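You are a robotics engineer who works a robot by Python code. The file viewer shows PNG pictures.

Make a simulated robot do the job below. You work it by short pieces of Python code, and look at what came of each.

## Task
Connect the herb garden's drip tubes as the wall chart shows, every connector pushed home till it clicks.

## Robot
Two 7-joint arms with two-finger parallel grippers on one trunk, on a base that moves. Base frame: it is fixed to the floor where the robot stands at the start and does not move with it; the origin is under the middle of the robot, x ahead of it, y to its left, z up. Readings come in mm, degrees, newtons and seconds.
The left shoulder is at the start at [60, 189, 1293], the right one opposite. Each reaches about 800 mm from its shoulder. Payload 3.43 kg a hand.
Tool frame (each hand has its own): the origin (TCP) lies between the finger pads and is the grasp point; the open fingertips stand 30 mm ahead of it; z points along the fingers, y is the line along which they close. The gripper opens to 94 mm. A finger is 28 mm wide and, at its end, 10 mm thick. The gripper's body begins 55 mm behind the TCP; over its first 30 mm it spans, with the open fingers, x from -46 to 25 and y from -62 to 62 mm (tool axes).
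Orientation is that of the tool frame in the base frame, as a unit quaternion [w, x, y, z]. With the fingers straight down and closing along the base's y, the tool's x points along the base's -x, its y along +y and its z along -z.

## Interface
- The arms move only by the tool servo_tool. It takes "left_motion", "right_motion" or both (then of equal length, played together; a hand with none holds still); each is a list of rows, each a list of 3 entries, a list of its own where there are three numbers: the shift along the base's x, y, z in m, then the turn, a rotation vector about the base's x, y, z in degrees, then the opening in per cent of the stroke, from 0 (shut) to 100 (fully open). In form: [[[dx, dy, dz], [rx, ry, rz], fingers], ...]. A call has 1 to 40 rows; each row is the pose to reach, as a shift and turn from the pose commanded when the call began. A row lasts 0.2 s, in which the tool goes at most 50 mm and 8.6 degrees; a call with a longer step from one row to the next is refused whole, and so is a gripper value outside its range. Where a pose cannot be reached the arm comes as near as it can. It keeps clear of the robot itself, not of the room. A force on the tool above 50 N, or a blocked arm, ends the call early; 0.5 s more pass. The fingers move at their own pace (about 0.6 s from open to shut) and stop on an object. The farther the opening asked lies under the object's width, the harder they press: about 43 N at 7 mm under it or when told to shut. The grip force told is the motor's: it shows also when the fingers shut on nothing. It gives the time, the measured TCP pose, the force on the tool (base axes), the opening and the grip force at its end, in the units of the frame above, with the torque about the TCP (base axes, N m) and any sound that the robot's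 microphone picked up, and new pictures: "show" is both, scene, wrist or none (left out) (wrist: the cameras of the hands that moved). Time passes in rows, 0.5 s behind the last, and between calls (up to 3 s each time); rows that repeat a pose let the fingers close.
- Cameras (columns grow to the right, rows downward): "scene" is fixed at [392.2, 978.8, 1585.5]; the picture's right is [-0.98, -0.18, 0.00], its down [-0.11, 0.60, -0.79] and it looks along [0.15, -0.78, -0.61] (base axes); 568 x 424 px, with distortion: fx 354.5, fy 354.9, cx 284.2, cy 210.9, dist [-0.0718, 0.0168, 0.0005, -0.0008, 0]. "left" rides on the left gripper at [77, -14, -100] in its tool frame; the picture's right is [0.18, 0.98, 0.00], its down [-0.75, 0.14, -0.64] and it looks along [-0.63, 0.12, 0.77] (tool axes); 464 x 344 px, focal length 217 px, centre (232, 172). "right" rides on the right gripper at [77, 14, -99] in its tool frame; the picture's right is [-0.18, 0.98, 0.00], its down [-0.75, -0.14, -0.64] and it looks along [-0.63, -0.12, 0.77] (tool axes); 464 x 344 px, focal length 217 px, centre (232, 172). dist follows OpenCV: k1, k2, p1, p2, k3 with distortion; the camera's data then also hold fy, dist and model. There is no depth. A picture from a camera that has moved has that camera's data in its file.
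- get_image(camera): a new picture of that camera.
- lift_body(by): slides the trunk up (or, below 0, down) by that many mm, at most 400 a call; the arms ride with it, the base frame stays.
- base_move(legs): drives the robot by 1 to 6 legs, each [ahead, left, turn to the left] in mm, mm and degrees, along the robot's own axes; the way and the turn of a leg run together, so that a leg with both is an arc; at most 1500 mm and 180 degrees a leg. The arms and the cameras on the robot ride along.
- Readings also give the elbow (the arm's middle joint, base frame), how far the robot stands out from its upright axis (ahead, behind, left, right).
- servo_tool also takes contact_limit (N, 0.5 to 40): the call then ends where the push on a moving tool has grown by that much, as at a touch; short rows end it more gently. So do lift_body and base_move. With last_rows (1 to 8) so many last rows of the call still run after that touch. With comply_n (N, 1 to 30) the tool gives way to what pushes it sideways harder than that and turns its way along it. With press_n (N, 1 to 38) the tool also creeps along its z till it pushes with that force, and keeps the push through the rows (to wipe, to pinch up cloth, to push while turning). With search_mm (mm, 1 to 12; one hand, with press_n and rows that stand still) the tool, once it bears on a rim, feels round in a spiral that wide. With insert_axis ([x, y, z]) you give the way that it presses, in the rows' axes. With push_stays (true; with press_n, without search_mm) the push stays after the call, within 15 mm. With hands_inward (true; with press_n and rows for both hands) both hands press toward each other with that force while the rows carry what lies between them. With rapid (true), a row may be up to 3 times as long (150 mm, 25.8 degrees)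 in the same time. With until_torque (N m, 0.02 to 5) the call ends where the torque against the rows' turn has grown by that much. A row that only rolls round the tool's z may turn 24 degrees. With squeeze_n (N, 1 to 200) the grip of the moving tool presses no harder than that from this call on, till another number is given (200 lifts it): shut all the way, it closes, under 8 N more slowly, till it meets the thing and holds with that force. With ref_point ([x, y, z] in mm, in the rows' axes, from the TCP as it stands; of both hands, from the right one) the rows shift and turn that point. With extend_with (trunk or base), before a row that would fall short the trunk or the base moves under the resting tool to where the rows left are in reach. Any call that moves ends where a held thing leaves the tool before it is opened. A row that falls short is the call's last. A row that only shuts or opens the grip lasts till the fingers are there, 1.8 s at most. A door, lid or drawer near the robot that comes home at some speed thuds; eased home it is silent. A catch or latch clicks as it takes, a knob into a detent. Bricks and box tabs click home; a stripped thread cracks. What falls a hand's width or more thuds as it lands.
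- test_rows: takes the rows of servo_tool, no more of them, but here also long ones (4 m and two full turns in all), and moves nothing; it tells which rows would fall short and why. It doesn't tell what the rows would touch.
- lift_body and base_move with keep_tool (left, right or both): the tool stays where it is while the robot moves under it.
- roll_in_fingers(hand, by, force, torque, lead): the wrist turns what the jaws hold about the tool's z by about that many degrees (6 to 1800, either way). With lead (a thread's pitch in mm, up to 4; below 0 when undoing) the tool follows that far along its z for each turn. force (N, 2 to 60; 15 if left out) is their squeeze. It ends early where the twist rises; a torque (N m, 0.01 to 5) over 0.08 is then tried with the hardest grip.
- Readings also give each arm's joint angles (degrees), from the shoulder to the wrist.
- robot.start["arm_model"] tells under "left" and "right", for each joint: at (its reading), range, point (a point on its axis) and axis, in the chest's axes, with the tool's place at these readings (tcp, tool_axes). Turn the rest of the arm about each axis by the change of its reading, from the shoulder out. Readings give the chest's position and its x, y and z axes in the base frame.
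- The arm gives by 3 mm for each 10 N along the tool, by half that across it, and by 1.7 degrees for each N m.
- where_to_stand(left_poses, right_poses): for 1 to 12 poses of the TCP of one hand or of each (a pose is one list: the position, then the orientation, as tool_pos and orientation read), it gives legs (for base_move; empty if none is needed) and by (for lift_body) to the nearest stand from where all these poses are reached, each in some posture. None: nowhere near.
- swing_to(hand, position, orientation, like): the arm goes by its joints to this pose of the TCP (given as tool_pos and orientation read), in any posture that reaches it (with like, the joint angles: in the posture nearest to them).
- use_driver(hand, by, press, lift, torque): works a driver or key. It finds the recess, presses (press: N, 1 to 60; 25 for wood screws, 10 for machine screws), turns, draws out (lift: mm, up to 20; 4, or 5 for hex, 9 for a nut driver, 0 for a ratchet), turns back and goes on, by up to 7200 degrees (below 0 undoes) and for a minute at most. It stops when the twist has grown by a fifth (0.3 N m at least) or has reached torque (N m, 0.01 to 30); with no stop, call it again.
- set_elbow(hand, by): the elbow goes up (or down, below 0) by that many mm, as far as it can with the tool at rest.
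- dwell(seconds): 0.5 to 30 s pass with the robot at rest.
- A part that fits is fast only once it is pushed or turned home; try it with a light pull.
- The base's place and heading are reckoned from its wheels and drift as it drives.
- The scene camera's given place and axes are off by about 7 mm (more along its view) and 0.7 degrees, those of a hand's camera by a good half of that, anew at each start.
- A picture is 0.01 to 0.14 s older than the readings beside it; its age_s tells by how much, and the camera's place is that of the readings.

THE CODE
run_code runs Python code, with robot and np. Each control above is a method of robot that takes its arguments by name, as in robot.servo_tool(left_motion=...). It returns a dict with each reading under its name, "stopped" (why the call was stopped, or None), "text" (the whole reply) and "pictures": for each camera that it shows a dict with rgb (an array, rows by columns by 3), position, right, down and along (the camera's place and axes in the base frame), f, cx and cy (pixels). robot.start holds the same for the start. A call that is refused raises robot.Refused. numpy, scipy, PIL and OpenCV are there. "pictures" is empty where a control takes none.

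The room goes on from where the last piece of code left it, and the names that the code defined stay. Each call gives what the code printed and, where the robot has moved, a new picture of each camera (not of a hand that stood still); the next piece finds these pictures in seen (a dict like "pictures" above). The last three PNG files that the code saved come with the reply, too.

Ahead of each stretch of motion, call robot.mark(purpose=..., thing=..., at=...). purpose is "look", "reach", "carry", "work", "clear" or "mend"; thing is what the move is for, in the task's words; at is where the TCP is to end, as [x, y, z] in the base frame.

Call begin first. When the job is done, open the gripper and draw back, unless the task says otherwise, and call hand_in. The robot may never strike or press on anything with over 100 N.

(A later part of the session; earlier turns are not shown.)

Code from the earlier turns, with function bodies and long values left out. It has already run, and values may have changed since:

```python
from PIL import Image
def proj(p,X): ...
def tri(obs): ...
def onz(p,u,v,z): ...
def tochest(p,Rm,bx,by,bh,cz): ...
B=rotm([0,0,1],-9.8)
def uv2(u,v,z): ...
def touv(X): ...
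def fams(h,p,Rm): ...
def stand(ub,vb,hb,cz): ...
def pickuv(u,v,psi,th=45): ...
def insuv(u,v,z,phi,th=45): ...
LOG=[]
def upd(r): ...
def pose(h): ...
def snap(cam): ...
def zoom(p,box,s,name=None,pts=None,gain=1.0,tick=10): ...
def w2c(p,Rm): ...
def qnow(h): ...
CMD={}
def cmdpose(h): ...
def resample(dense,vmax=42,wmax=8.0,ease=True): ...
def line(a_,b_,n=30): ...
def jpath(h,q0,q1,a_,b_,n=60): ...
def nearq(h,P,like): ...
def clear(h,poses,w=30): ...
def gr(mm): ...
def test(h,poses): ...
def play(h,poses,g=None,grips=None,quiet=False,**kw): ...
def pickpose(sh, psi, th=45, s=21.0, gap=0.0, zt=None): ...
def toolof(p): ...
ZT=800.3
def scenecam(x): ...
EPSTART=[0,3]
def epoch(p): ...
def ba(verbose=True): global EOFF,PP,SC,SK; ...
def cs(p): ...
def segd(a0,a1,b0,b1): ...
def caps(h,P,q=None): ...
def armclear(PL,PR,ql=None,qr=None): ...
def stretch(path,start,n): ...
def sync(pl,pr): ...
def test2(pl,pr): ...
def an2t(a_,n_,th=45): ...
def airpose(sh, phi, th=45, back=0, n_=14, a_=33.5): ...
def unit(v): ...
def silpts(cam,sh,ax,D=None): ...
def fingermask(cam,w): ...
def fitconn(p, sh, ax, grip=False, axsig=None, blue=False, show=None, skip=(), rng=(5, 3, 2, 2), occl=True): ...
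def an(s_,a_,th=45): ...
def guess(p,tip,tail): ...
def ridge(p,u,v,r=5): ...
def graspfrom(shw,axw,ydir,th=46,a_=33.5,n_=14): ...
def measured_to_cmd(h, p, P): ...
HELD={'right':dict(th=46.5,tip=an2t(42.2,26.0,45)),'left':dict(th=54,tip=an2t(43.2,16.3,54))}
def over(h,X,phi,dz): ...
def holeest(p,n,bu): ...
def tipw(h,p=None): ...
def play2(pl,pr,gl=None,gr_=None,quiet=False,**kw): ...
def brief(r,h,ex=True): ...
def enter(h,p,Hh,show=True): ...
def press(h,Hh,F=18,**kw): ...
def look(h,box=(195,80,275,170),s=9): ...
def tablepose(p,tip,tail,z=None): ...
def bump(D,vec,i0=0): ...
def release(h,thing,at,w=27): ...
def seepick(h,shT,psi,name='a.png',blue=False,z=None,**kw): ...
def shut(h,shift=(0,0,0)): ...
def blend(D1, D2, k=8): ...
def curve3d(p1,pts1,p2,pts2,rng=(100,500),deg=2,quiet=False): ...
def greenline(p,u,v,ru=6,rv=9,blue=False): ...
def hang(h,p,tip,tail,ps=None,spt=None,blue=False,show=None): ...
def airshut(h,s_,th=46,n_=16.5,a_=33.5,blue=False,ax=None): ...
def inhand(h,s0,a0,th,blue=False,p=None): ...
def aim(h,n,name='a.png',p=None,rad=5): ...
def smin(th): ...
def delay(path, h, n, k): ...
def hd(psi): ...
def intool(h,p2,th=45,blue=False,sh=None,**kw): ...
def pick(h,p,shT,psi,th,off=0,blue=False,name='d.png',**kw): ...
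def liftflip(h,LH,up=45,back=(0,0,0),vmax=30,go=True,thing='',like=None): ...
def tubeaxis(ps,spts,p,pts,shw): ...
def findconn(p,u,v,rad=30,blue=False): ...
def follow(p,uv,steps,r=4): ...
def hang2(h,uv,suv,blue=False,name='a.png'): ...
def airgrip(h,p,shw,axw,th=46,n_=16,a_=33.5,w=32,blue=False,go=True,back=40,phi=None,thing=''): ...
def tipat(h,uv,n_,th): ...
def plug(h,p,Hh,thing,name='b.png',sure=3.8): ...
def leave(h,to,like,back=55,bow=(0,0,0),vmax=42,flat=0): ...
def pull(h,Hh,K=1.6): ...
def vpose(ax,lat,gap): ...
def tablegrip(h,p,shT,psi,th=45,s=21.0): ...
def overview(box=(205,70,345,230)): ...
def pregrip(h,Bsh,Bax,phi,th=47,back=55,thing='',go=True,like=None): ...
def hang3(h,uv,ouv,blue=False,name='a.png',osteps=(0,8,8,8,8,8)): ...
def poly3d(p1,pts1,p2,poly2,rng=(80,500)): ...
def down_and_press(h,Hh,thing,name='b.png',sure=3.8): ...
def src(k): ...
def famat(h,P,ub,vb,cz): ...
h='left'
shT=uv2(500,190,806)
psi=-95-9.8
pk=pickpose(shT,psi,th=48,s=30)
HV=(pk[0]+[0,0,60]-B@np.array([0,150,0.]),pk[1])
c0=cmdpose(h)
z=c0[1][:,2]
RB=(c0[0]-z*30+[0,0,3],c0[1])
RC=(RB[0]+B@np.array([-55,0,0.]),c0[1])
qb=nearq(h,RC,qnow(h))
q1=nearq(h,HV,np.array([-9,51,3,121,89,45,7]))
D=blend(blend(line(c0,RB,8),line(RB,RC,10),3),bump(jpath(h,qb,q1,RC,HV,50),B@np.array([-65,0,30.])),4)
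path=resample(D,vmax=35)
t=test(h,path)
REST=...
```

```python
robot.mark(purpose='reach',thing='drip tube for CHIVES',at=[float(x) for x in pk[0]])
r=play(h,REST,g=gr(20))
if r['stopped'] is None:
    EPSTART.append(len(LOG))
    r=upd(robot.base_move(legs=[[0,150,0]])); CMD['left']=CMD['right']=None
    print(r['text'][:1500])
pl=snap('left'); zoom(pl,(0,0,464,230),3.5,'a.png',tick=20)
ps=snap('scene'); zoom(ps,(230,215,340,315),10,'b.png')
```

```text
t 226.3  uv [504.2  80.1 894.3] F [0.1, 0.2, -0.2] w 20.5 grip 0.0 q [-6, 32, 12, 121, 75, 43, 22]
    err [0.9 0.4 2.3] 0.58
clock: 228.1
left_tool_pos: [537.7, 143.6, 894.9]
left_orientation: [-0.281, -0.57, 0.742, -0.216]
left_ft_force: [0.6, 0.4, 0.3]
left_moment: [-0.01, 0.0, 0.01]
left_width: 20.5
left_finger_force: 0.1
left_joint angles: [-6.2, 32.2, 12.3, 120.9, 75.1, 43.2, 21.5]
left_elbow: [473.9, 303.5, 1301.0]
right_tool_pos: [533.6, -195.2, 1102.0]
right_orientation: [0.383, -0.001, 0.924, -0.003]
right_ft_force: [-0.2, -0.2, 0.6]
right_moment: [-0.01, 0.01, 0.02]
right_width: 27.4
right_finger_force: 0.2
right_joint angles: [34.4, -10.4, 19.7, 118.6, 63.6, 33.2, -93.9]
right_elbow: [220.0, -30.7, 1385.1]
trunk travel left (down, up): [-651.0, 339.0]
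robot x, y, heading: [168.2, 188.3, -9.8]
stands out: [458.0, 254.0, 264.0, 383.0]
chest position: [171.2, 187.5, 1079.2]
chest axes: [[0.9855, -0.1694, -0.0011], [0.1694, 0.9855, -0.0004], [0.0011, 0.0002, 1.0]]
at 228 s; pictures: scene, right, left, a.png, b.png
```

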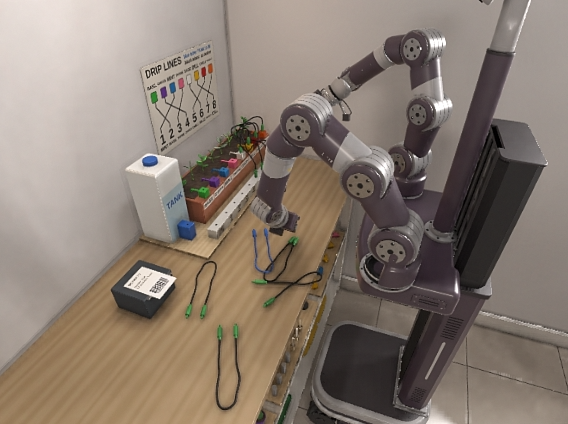

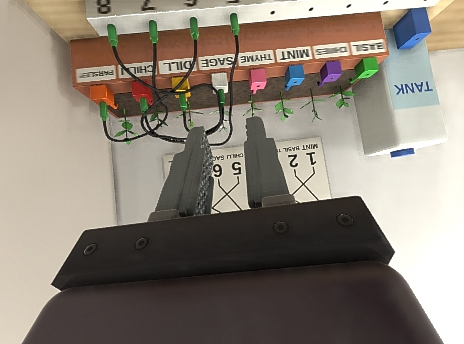

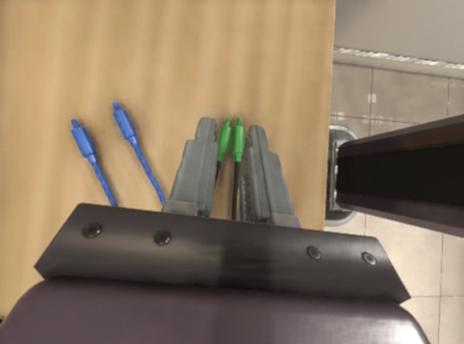

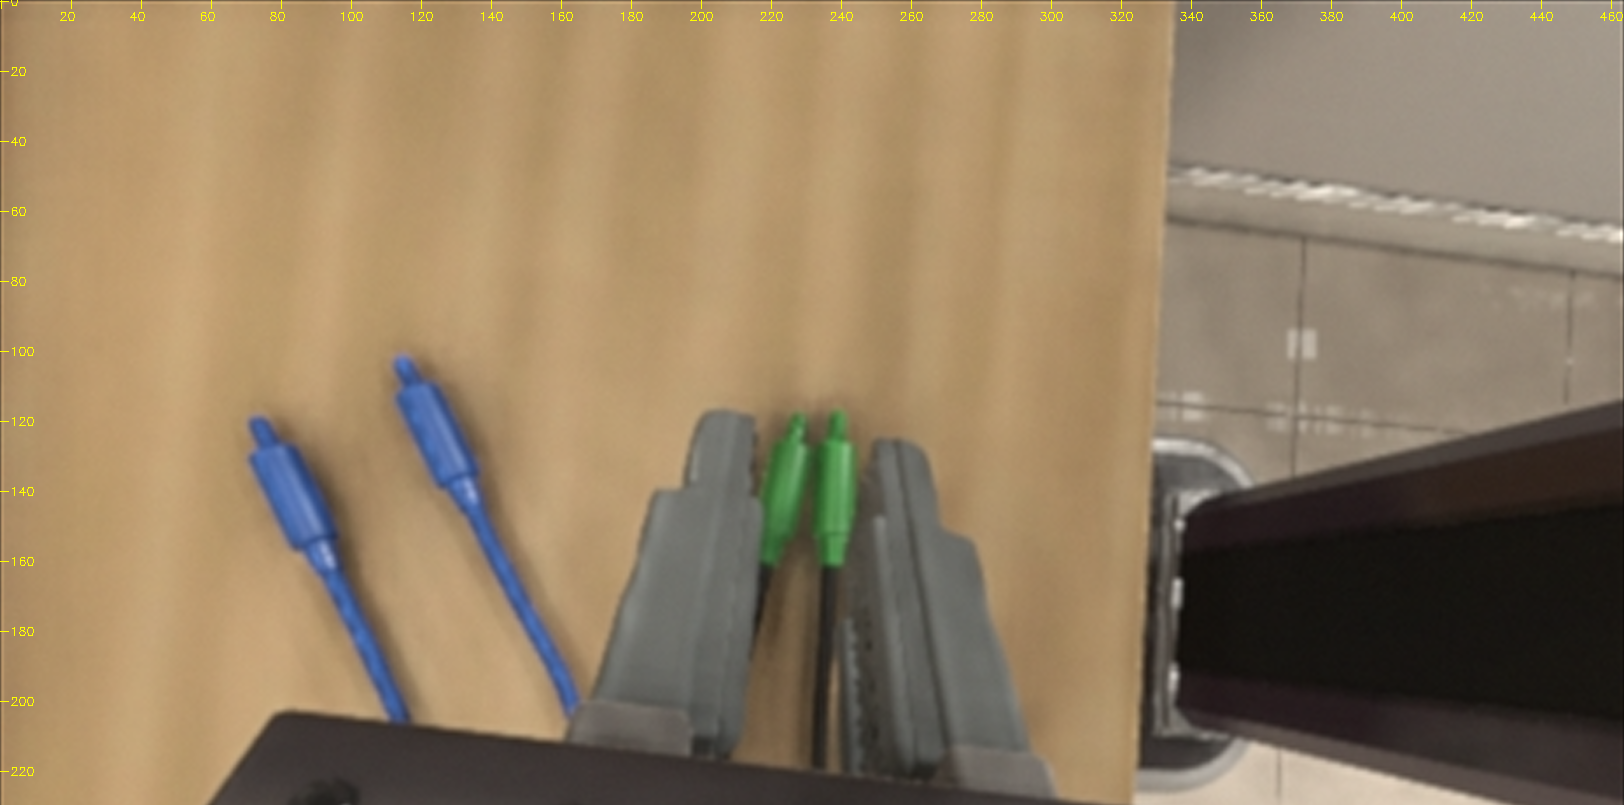

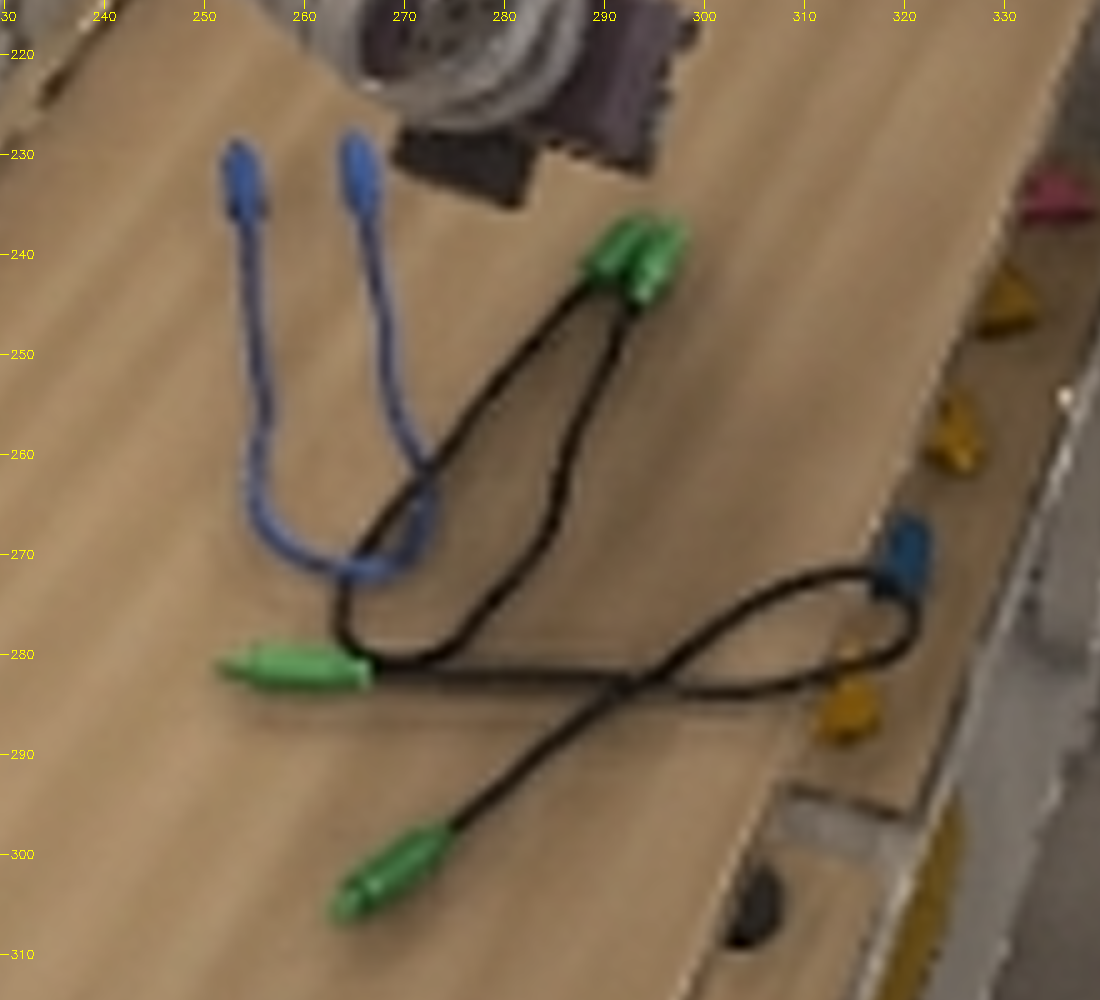

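```python
zoom(pl,(205,105,260,200),11,'a.png',gain=1.4,tick=10)
F5=tablepose(pl,(228.2,117.8),(219.0,161.3)); N5=tablepose(pl,(238.7,117.0),(237.3,161.2))
for o in (F5,N5): print(touv(o[0]),o[1]+9.8,o[2])
c_=cs(pl)
for s in (15,21,26,30,34,38,42,50):
    A=F5[0]-s*hd(F5[1]); n_=hd(N5[1]+90); print(s,'c-c',round(float((A-N5[0])@n_),1))
for v in (165,175,185):
    row=pl['rgb'][v,208:245].astype(int).sum(1); print(v,row.tolist())
print(touv(onz(c_,236,190,ZT+3)),touv(onz(c_,234,215,ZT+3)),touv(onz(c_,216,175,ZT+3)))
Bl1=tablepose(pl,(73,119),(93.5,162.5)); Bl2=tablepose(pl,(114,101),(135,144)); print([(touv(o[0]),o[1]+9.8,o[2]) for o in (Bl1,Bl2)])
```

```text
[500.2 189.7 806.1] -98.91968465894753 43.7665623438426
[488.1 188.1 806.1] -88.89088722754029 43.73858558218062
15 c-c 14.7
21 c-c 15.8
26 c-c 16.6
30 c-c 17.3
34 c-c 18.0
38 c-c 18.7
42 c-c 19.4
50 c-c 20.8
165 [323, 319, 305, 308, 316, 315, 307, 285, 198, 116, 105, 118, 163, 179, 189, 194, 208, 230, 257, 271, 261, 255, 242, 228, 229, 212, 156, 106, 117, 136, 152, 177, 199, 215, 220, 223, 227]
175 [326, 309, 309, 318, 315, 306, 275, 204, 102, 118, 191, 204, 188, 182, 190, 222, 253, 269, 282, 275, 260, 249, 224, 210, 213, 202, 126, 98, 124, 133, 159, 197, 208, 213, 213, 196, 191]
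185 [296, 288, 294, 289, 285, 264, 223, 208, 232, 246, 236, 227, 232, 237, 247, 257, 265, 275, 277, 270, 250, 226, 198, 195, 185, 149, 106, 118, 118, 145, 196, 205, 198, 236, 274, 262, 215]
[486.9 250.5 803.3] [487.6 275.3 803.3] [507.5 236.6 803.3]
[(array([635.1, 201.1, 806.1]), -62.81343351708402, 43.12902745393108), (array([600.7, 181.7, 806.1]), -61.60977086608044, 43.826828950730025)]
at 228 s; pictures: a.png
```

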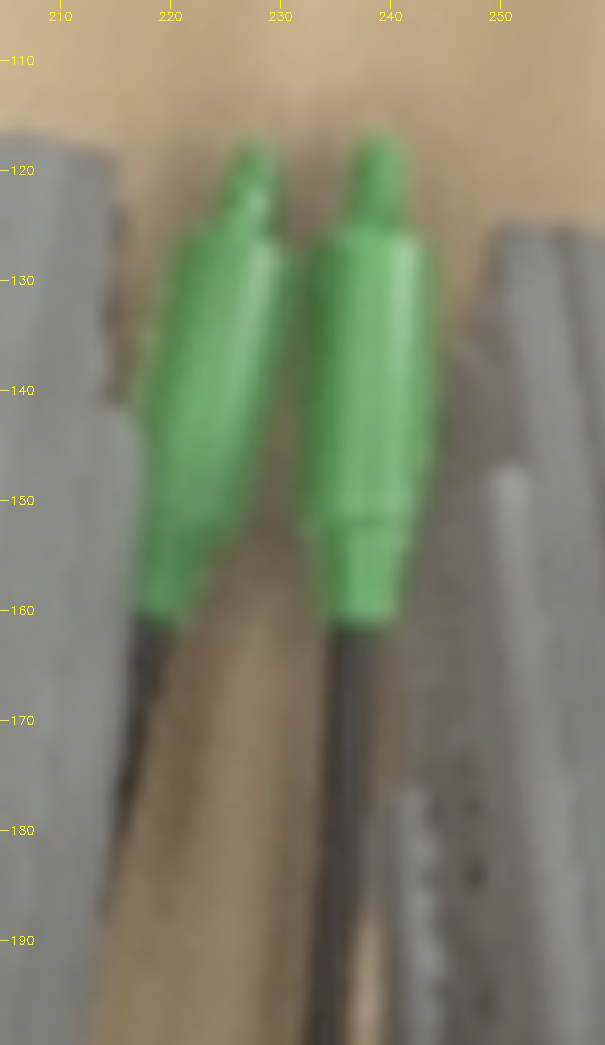

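```python
h='left'; th=47; psi=F5[1]; lat=hd(psi+90)
print('lat',touv(lat))
PK=pickpose(F5[0]+lat*1.2,psi,th=th,s=41)
A=measured_to_cmd(h,pl,(PK[0]+[0,0,12],PK[1])); path=resample(line(cmdpose(h),A),vmax=22); t=test(h,path); print(t,fams(h,*w2c(*PK)))
if 'every row' in t:
    robot.mark(purpose='reach',thing='drip tube for CHIVES, to part its two connectors',at=[float(x) for x in PK[0]])
    play(h,path,g=gr(11.5))
p=snap(h); T,Rm=toolof(p); print('vs plan',touv(T-PK[0]))
c_=cs(p); zoom(p,(195,70,275,200),8,'a.png',gain=1.5,pts=[proj(c_,F5[0]+hd(psi)*9.9),proj(c_,N5[0]+hd(N5[1])*9.9),proj(c_,F5[0]-hd(psi)*33.8),proj(c_,N5[0]-hd(N5[1])*33.8)])
```

```text
lat [ 1.  -0.2  0. ]
every row is in reach [([-4, 43, 16, 112, 77, 44, 11], 10), ([-4, 13, 70, 73, -116, -49, -149], 22)]
t 229.7  uv [509.5 239.9 845. ] F [0.0, 0.8, 0.9] w 11.4 grip 0.0 q [-4, 41, 16, 114, 75, 45, 13]
    err [-0.3 -1.1  1.5] 0.12
vs plan [ 0.5 -0.7 12.6]
at 230 s; pictures: scene, left, a.png
```

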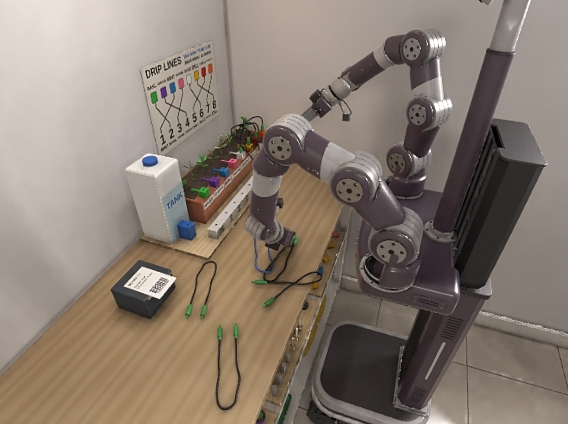

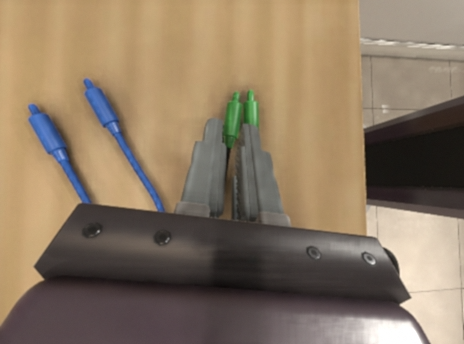

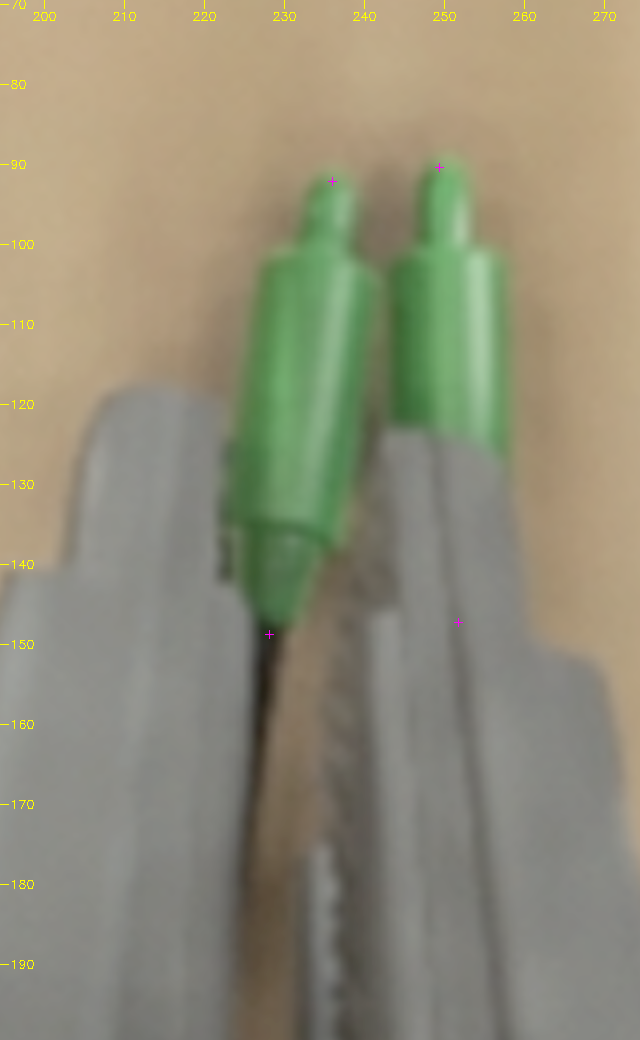

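```python
c0=cmdpose(h); d=PK[0]-T
r=play(h,resample(line(c0,(c0[0]+d+[0,0,-3],c0[1])),vmax=2.2,ease=False),contact_limit=3,quiet=True); brief(r,h,False)
T,Rm=pose(h); zc=(T+Rm@[-14,0,30])[2]; print('corner z %.1f'%zc)
im0=look(h,(195,70,275,200),6)
if zc<802.5:
    CMD[h]=None; c0=cmdpose(h)
    robot.mark(purpose='work',thing='part the two connectors of the drip tube',at=[float(x) for x in c0[0]+lat*23])
    P1=(c0[0]-lat*1.0+[0,0,.5],c0[1]); P2=(c0[0]+lat*23+[0,0,1.5],c0[1])
    path=[P1,P1]+resample(line(P1,P2),vmax=9)
    r=play(h,path,grips=[gr(3)]*len(path))
im1=look(h,(195,70,300,200),6)
Image.fromarray(np.hstack([im0,im1])).save('a.png')
```

```text
t 231.8 STOP uv [509.6 241.4 832.3] F [-1.3, -1.2, 0.1] w 11.4 grip 0.2 q [-4, 43, 16, 112, 77, 44, 11]
corner z 800.8
t 233.5  uv [530.3 237.8 833.3] F [0.0, -0.4, 0.4] w 4.7 grip 6.7 q [-4, 45, 14, 108, 73, 45, 17]
    err [-2.   0.4 -0.5] 0.2
at 233 s; pictures: scene, left, a.png
```

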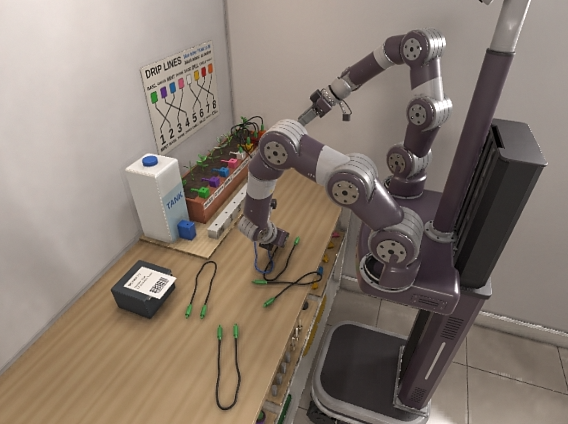

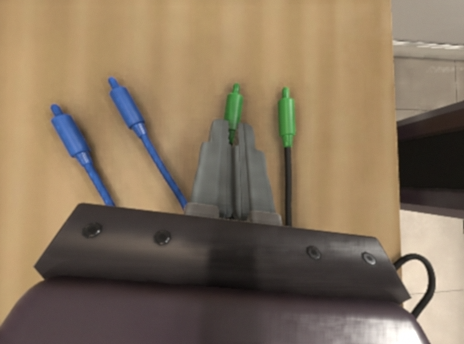

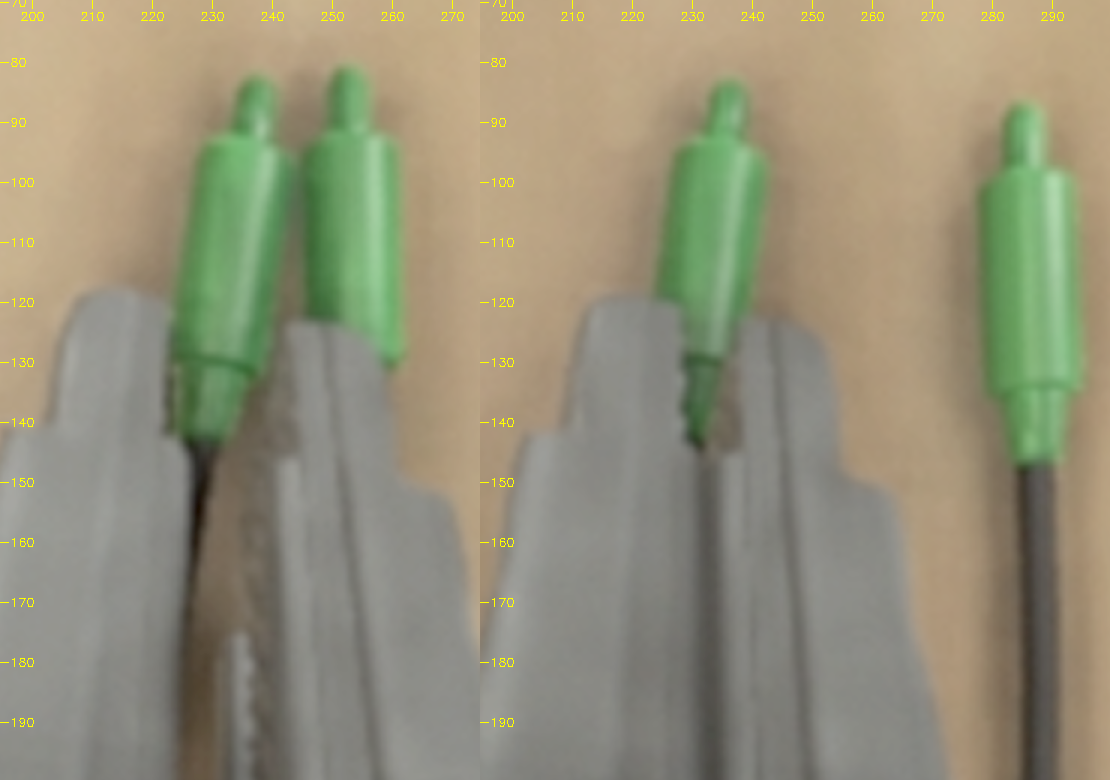

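```python
p=snap(h); F5b=tablepose(p,(236.0,83.3),(229.5,144)); print(touv(F5b[0]),F5b[1]+9.8,F5b[2])
c0=cmdpose(h); pk=measured_to_cmd(h,p,pickpose(F5b[0],psi,th=th,s=smin(th),gap=1.0)); print('move',touv(pk[0]-c0[0]))
robot.mark(purpose='reach',thing='connector of the drip tube for CHIVES',at=[float(x) for x in pk[0]])
path=[c0,(c0[0]+(pk[0]-c0[0])*.15,c0[1]),(c0[0]+(pk[0]-c0[0])*.6,pk[1]),pk]
r=play(h,path,grips=[gr(21)]*4)
p2=snap(h); T,Rm=toolof(p2); print('corner z %.1f'%(T+Rm@[-14,0,30])[2])
sh_=[]; s2,ax_=intool(h,p2,th,sh=sh_); Image.fromarray(sh_[0]).save('a.png')
```

```text
[522.3 184.8 806.1] -97.15826696305473 43.51655406946276
move [ -3.5 -20.   -0.4]
t 234.9  uv [528.2 217.3 832.9] F [-0.1, 0.1, 0.8] w 20.5 grip 0.1 q [-8, 45, 15, 108, 76, 44, 17]
    err [-0.7 -0.4 -0.5] 0.12
corner z 801.6
in tool a 33.0 n 28.5 y -0.9 th 47.1 side -3.5 | on bench plane a 32.2 n 25.6 y -1.1 th 47.1 side -3.5 s 22.0 (35, 0.61, {'rear': 0.37, 'tip': 0.26, 'tail': -0.15, 'end': 0.02, 'sh': 0.09, 'body': -0.32})
at 235 s; pictures: scene, left, a.png
```

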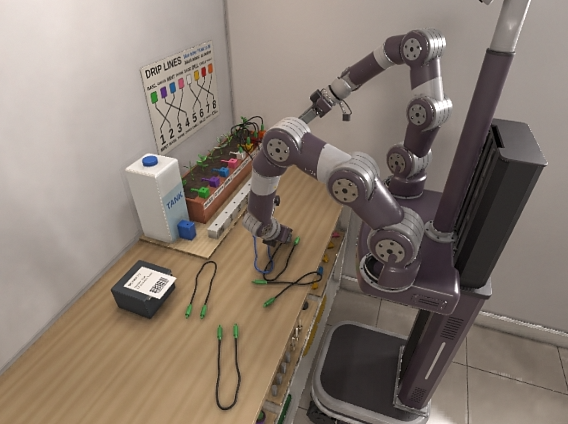

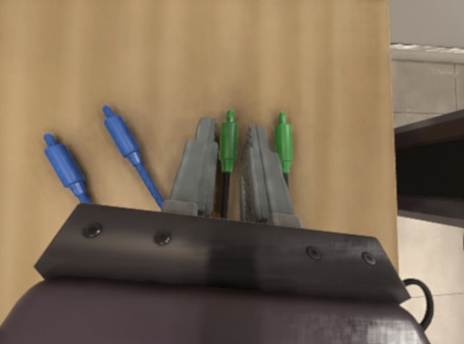

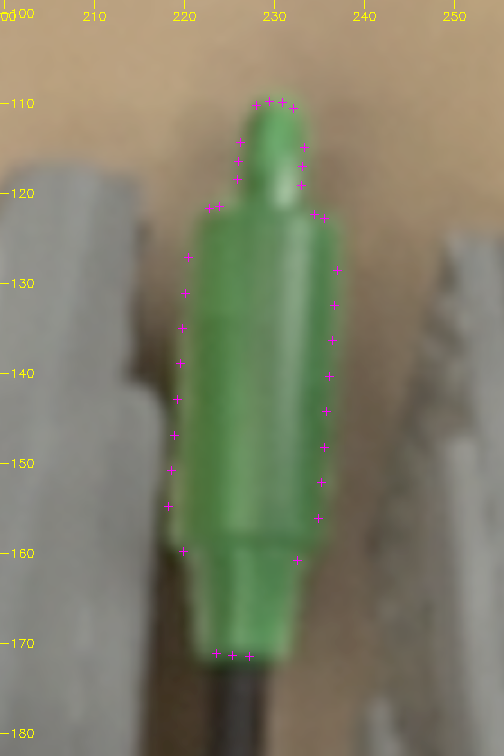

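```python
ds=(s2-[-14,0,30])@an2t(1,0,th)-smin(th); dy=s2[1]-20*ax_[1]
shut(h,an2t(ds,0.7,th)+[0,dy,0]); HELD[h]=dict(th=th+1,tip=np.array([-14,0,30.])+an2t(smin(th)+9.9,-5.85,th))
Image.fromarray(look(h,(205,95,261,179))).save('a.png')
ps=snap('scene'); zoom(ps,(230,215,340,315),8,'b.png')
c_=cs(ps); print([touv(onz(c_,*q,ZT+4)) for q in ((272,262),(265,271),(270,281),(256,267))])
for v_,ph in ((190,-45),(240,-45),(280,-45),(280,-70)):
    print(v_,ph,fams(h,*w2c(*over(h,uv2(610,v_,1104),ph,0))))
c0=cmdpose(h)
for dz in (100,200,280): print(dz,fams(h,*w2c(c0[0]+B@np.array([10,45,dz]),c0[1])))
```

```text
t 235.8  uv [528.5 216.1 832.5] F [-0.2, 0.2, 0.9] w 10.2 grip 43.1 q [-8, 45, 15, 108, 76, 44, 17]
[array([522.2, 312.5, 804.3]), array([527.9, 354.5, 804.3]), array([499.2, 385.9, 804.3]), array([559.8, 348.7, 804.3])]
190 -45 [([-16, -2, 9, 113, 56, 25, -74], 16), ([-16, -2, 9, 113, -124, -25, 106], 16)]
240 -45 [([-7, -5, 12, 114, 59, 32, -83], 13), ([-7, -5, 12, 114, -121, -32, 97], 13)]
280 -45 [([1, -6, 12, 114, 60, 38, -89], 12), ([1, -6, 12, 114, -120, -38, 91], 12)]
280 -70 [([8, 7, 11, 100, -125, -63, 76], 25)]
100 [([0, 31, 11, 112, 58, 52, 33], 2), ([0, 15, 41, 92, -125, -56, -141], 31)]
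200 [([0, 15, 15, 106, -131, -63, -130], 33)]
280 [([0, 9, 13, 99, -135, -73, -118], 26)]
at 236 s; pictures: scene, left, a.png, b.png
```

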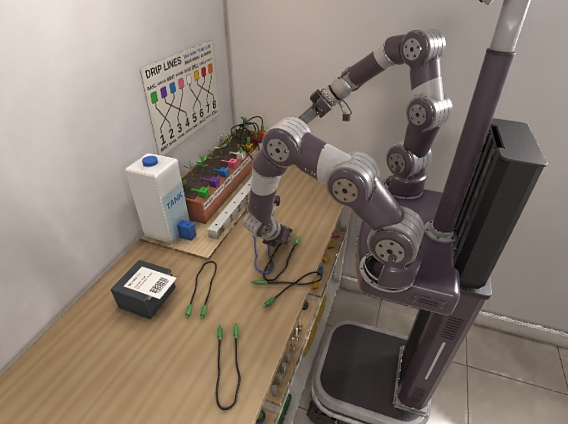

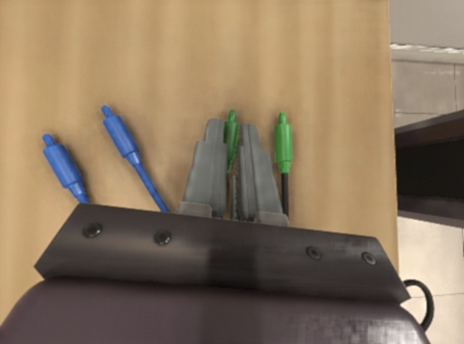

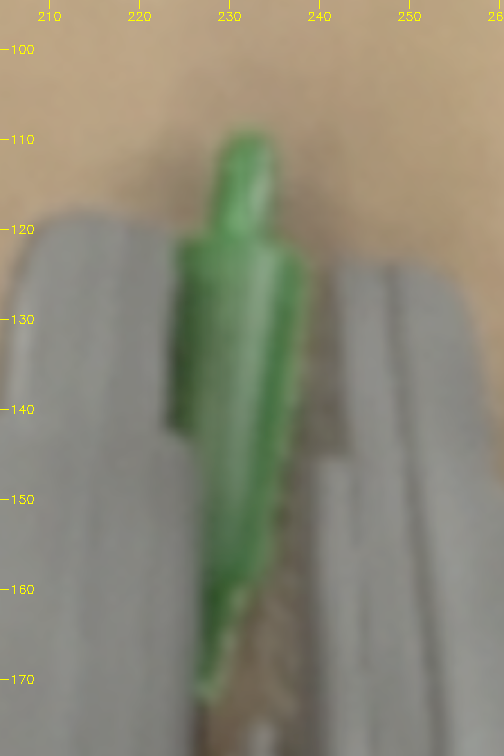

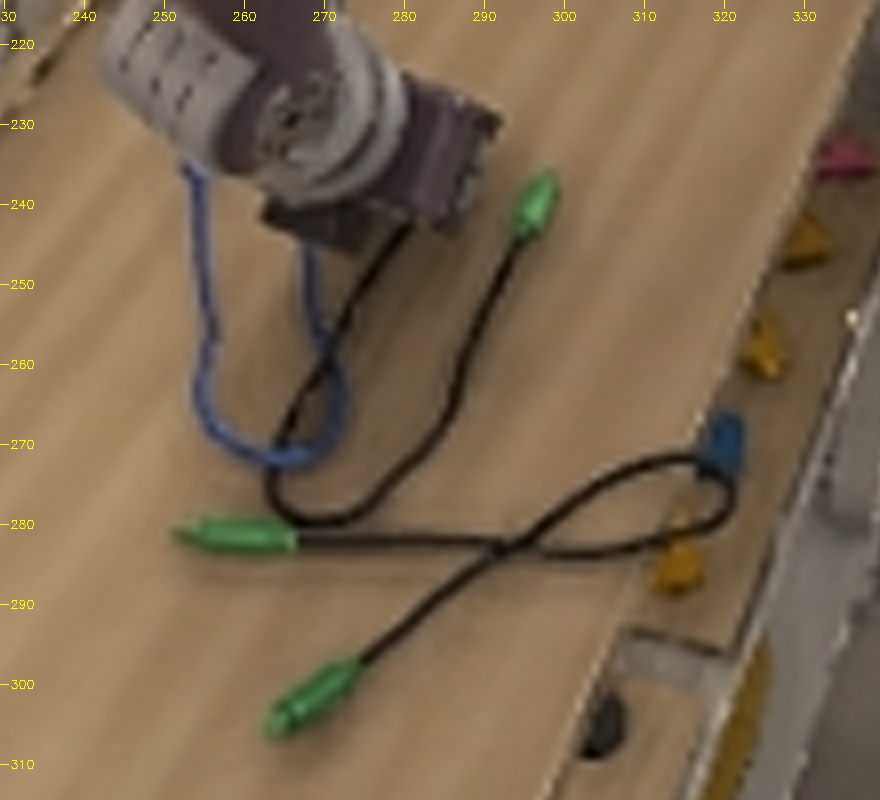

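```python
LH=over(h,uv2(600,240,1104),-45,0)
c0=cmdpose(h); U=(c0[0]+B@np.array([4,12,45.]),c0[1])
q0=nearq(h,U,qnow(h)); q1=nearq(h,LH,np.array([-7,-5,12,114,59,32,-83])); print(q0,q1)
D2=jpath(h,q0,q1,U,LH,60)
def showp(path,k=2):
    for p_,R_ in path[::k]:
        ax=R_@an2t(1,0,HELD[h]['th']); tail=p_+R_@HELD[h]['tip']-43.7*ax
        print(touv(p_),'tail',np.round(touv(tail)),'ax',np.round(touv(ax),2).tolist(),'z',np.round(touv(R_[:,2]),2).tolist())
path=resample(blend(line(c0,U,9),bump(D2,B@np.array([-25,45,0.])),5),vmax=25); showp(path); print(len(path),test(h,path))
```

```text
[ -5.4  41.2   8.5 113.3  69.5  46.6  23.5] [ -7.2  -3.1   5.4 119.8  60.8  31.5 -84.2]
[529.7 220.7 844.6] tail [530. 223. 818.] ax [-0.16, -0.99, 0.02] z [-0.11, -0.67, -0.73]
[534.5 236.  885.6] tail [537. 238. 859.] ax [-0.21, -0.98, 0.0] z [-0.09, -0.67, -0.74]
[539.1 252.1 912.8] tail [548. 253. 888.] ax [-0.36, -0.93, -0.07] z [-0.02, -0.65, -0.76]
[543.3 266.8 940.2] tail [557. 267. 918.] ax [-0.48, -0.86, -0.19] z [0.04, -0.63, -0.77]
[547.7 278.  968.6] tail [566. 276. 950.] ax [-0.55, -0.76, -0.33] z [0.11, -0.62, -0.78]
[552.7 284.8 997.9] tail [574. 280. 983.] ax [-0.58, -0.65, -0.49] z [0.18, -0.6, -0.78]
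[ 558.5  286.7 1028.1] tail [ 582.  279. 1018.] ax [-0.55, -0.52, -0.66] z [0.25, -0.58, -0.77]
[ 565.   283.8 1058.8] tail [ 589.  273. 1053.] ax [-0.46, -0.38, -0.8] z [0.33, -0.57, -0.76]
[ 571.6  276.7 1090. ] tail [ 594.  263. 1088.] ax [-0.33, -0.24, -0.91] z [0.4, -0.55, -0.73]
[ 577.6  266.9 1121.6] tail [ 598.  250. 1122.] ax [-0.15, -0.1, -0.98] z [0.47, -0.54, -0.7]
[ 581.4  258.6 1145.3] tail [ 600.  240. 1148.] ax [0.0, 0.0, -1.0] z [0.53, -0.53, -0.67]
21 every row is in reach
at 236 s; pictures: scene
```

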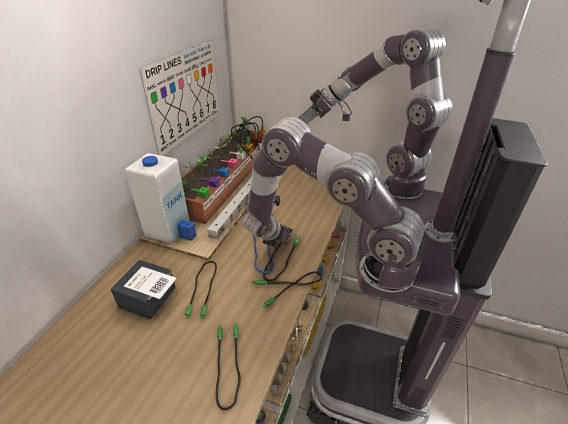

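```python
path=resample(blend(line(c0,U,9),bump(D2,B@np.array([-45,45,0.])),5),vmax=22); t=test(h,path); print(len(path),t)
k=next(i for i,P_ in enumerate(path) if P_[0][2]>985); print(k)
if 'every row' in t:
    robot.mark(purpose='carry',thing='drip tube for CHIVES',at=[float(x) for x in LH[0]])
    r=play(h,path[:k+1]); REST=path[k+1:]
ps=snap('scene'); zoom(ps,(200,170,340,315),7,'a.png')
pl=snap('left'); zoom(pl,(0,0,464,230),3,'b.png',tick=20)
```

```text
22 every row is in reach
10
t 238.6  uv [531.3 282.4 988.8] F [-0.1, -0.5, -0.4] w 10.5 grip 43.2 q [1, 11, 15, 122, 66, 42, -32]
    err [-0.6 -0.8  0.1] 0.39
at 239 s; pictures: scene, left, a.png, b.png
```

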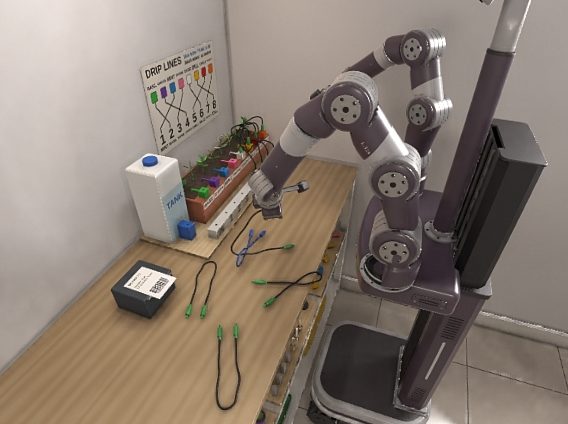

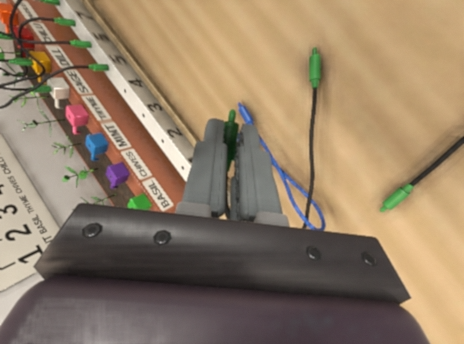

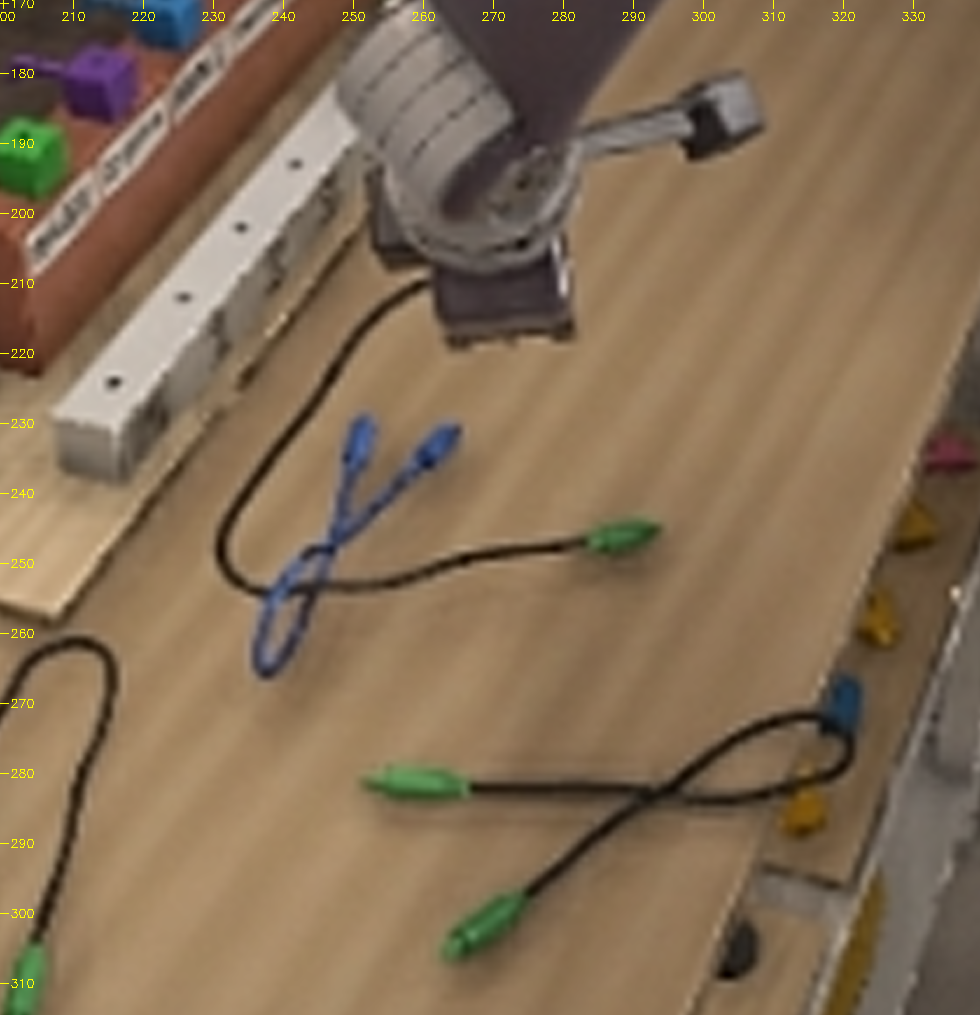

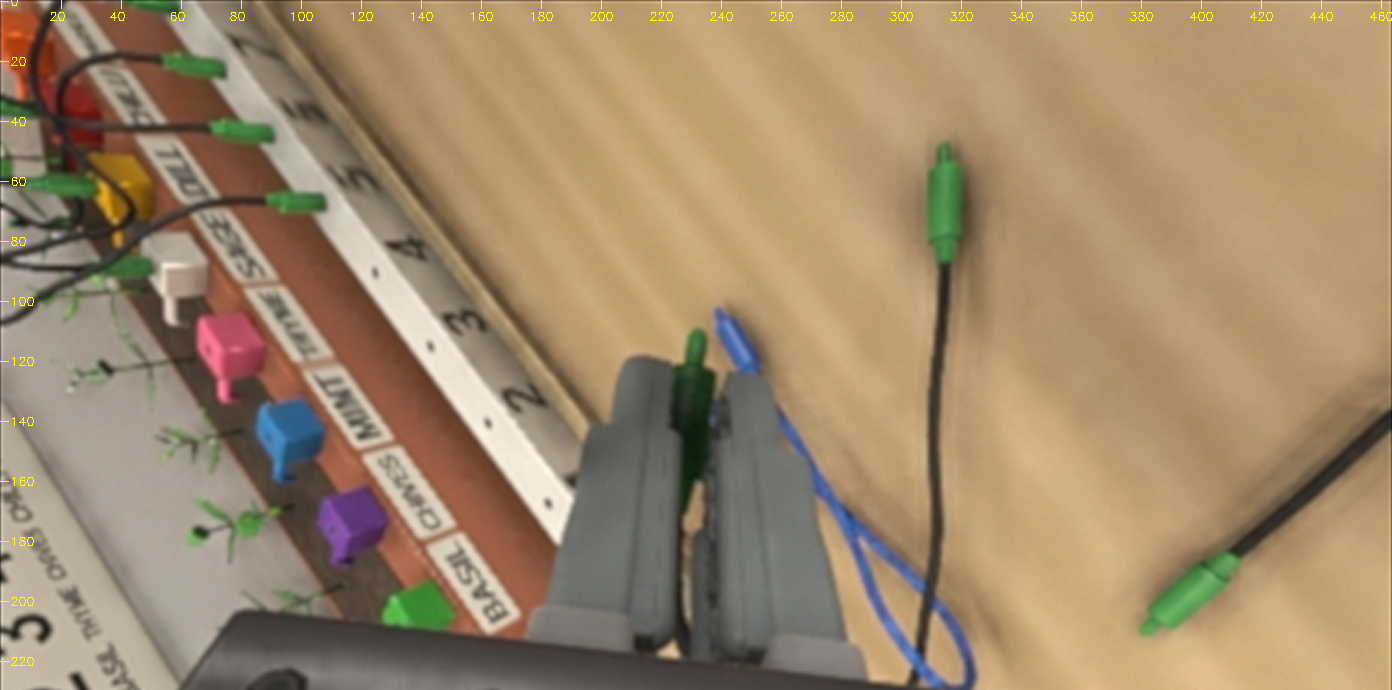

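```python
pr=snap('right'); cL,cS=cs(pl),cs(ps)
zoom(ps,(222,222,300,272),14,'a.png',gain=1.2)
zoom(pl,(250,140,350,240),9,'b.png',gain=1.2)
for nm,a1,a2 in [('free tip',(314.5,47),(294,245)),('free tail',(314.5,88),(283.5,247.5)),('blue tip',(239,103),(265,231)),('cross',(284,173),(247.5,247))]:
    X,rr=tri([(cL,*a1),(cS,*a2)]); print(nm,touv(X),rr)
X=poly3d(cL,[(314,100),(312,125),(311,150),(312,175),(310,195),(307,215),(305,226)],cS,[(283,247.5),(275,248),(265,250),(255,253),(245,254),(238,254.5),(233,253),(231,248),(234,240)])
print([touv(x) for x in X])
```

```text
free tip [485.8 218.1 805.1] [array([ 1.2, -2.2]), array([-0.7, -0.1])]
free tail [509.8 252.4 817.2] [array([ 1.8, -2.3]), array([-0.9, -0.3])]
blue tip [599.  186.9 807.8] [array([ 0.9, -0.7]), array([-0.3, -0.3])]
cross [605.  304.8 832.3] [array([-1. ,  0.6]), array([0.4, 0.3])]
(314, 100) [520.6 262.1 820.1] 0.0
(312, 125) [537.7 281.9 827.4] 0.0
(311, 150) [555.4 302.8 832.6] 0.0
(312, 175) [571.9 326.  837.8] 0.1
(310, 195) [586.7 342.9 844.9] 0.1
(307, 215) [602.6 359.4 852.6] 0.0
(305, 226) [610.5 367.9 858.8] 0.1
[array([520.6, 262.1, 820.1]), array([537.7, 281.9, 827.4]), array([555.4, 302.8, 832.6]), array([571.9, 326. , 837.8]), array([586.7, 342.9, 844.9]), array([602.6, 359.4, 852.6]), array([610.5, 367.9, 858.8])]
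at 239 s; pictures: a.png, b.png
```

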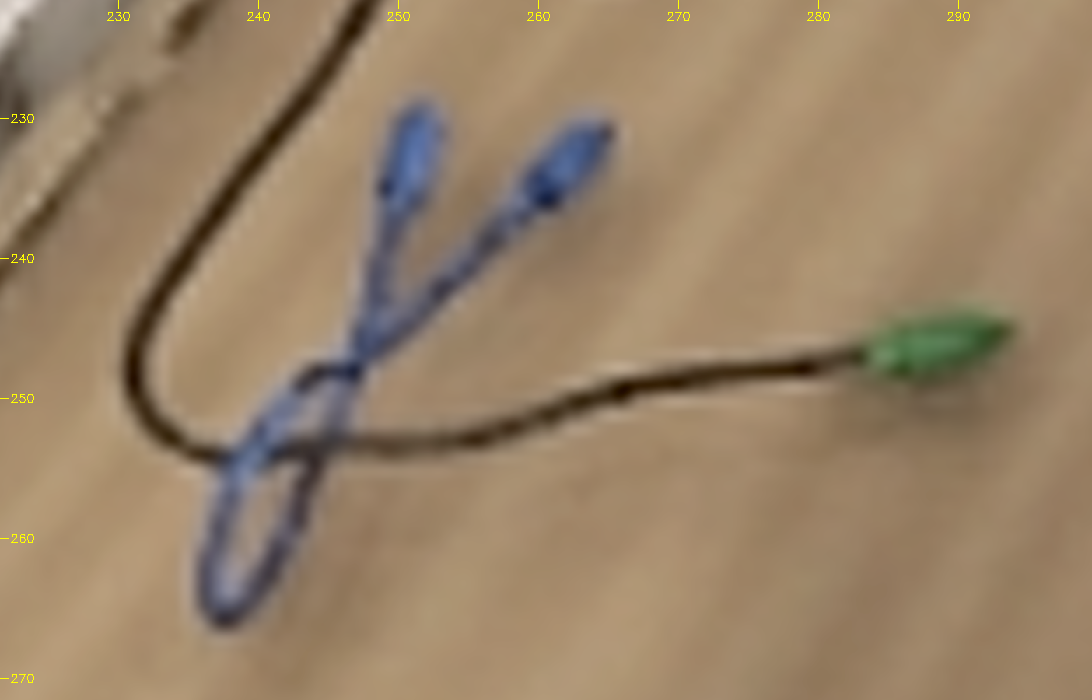

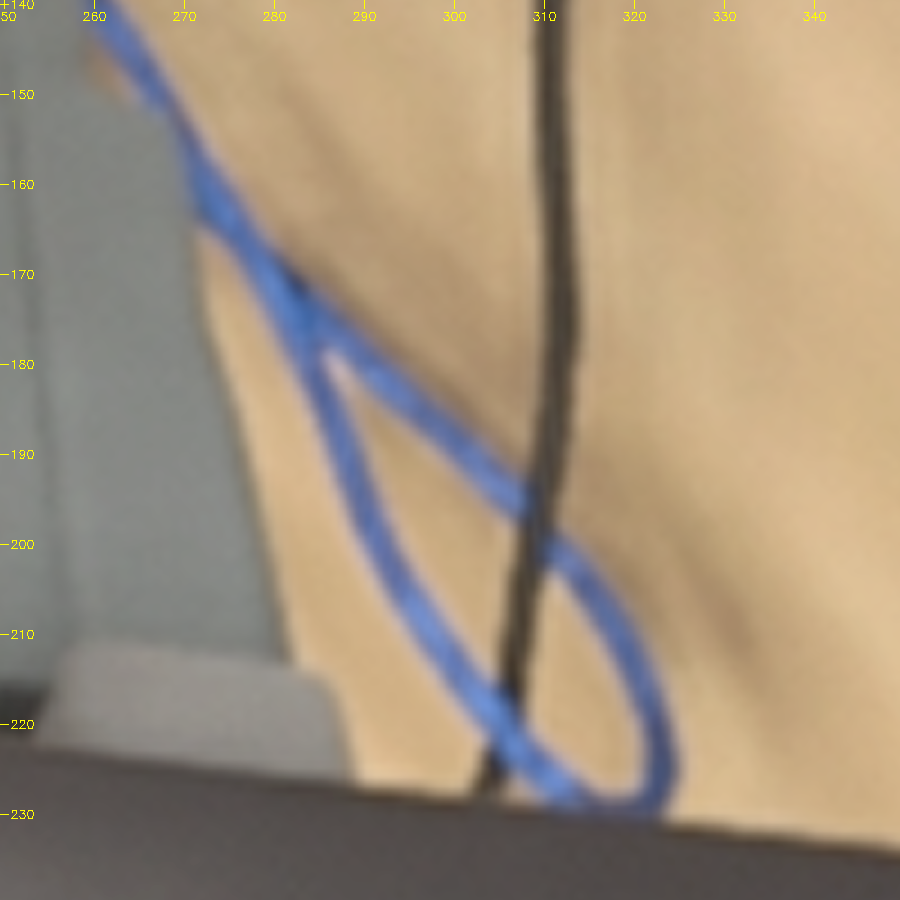

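```python
c0=cmdpose(h); k=next(i for i,P_ in enumerate(REST) if P_[0][2]>1075); MID=(REST[k][0]+B@np.array([-22,12,0.]),REST[k][1]); print(touv(MID[0]),fams(h,*w2c(*MID)))
path=resample(line(c0,MID),vmax=13,wmax=5); t=test(h,path); print(len(path),t)
if 'every row' in t: r=play(h,path)
ps=snap('scene'); zoom(ps,(200,150,340,295),7,'a.png')
pl=snap('left'); zoom(pl,(0,0,464,230),3,'b.png',tick=20)
```

```text
[ 533.2  292.1 1076.9] [([1, -8, 18, 123, 62, 40, -64], 10), ([1, -8, 18, 123, -118, -40, 116], 10)]
11 every row is in reach
t 241.9  uv [ 532.4  291.5 1076.2] F [1.4, 0.5, -0.9] w 10.4 grip 43.3 q [1, -6, 14, 125, 63, 40, -64]
    err [-1.  -0.5 -0.7] 0.37
at 243 s; pictures: scene, left, a.png, b.png
```

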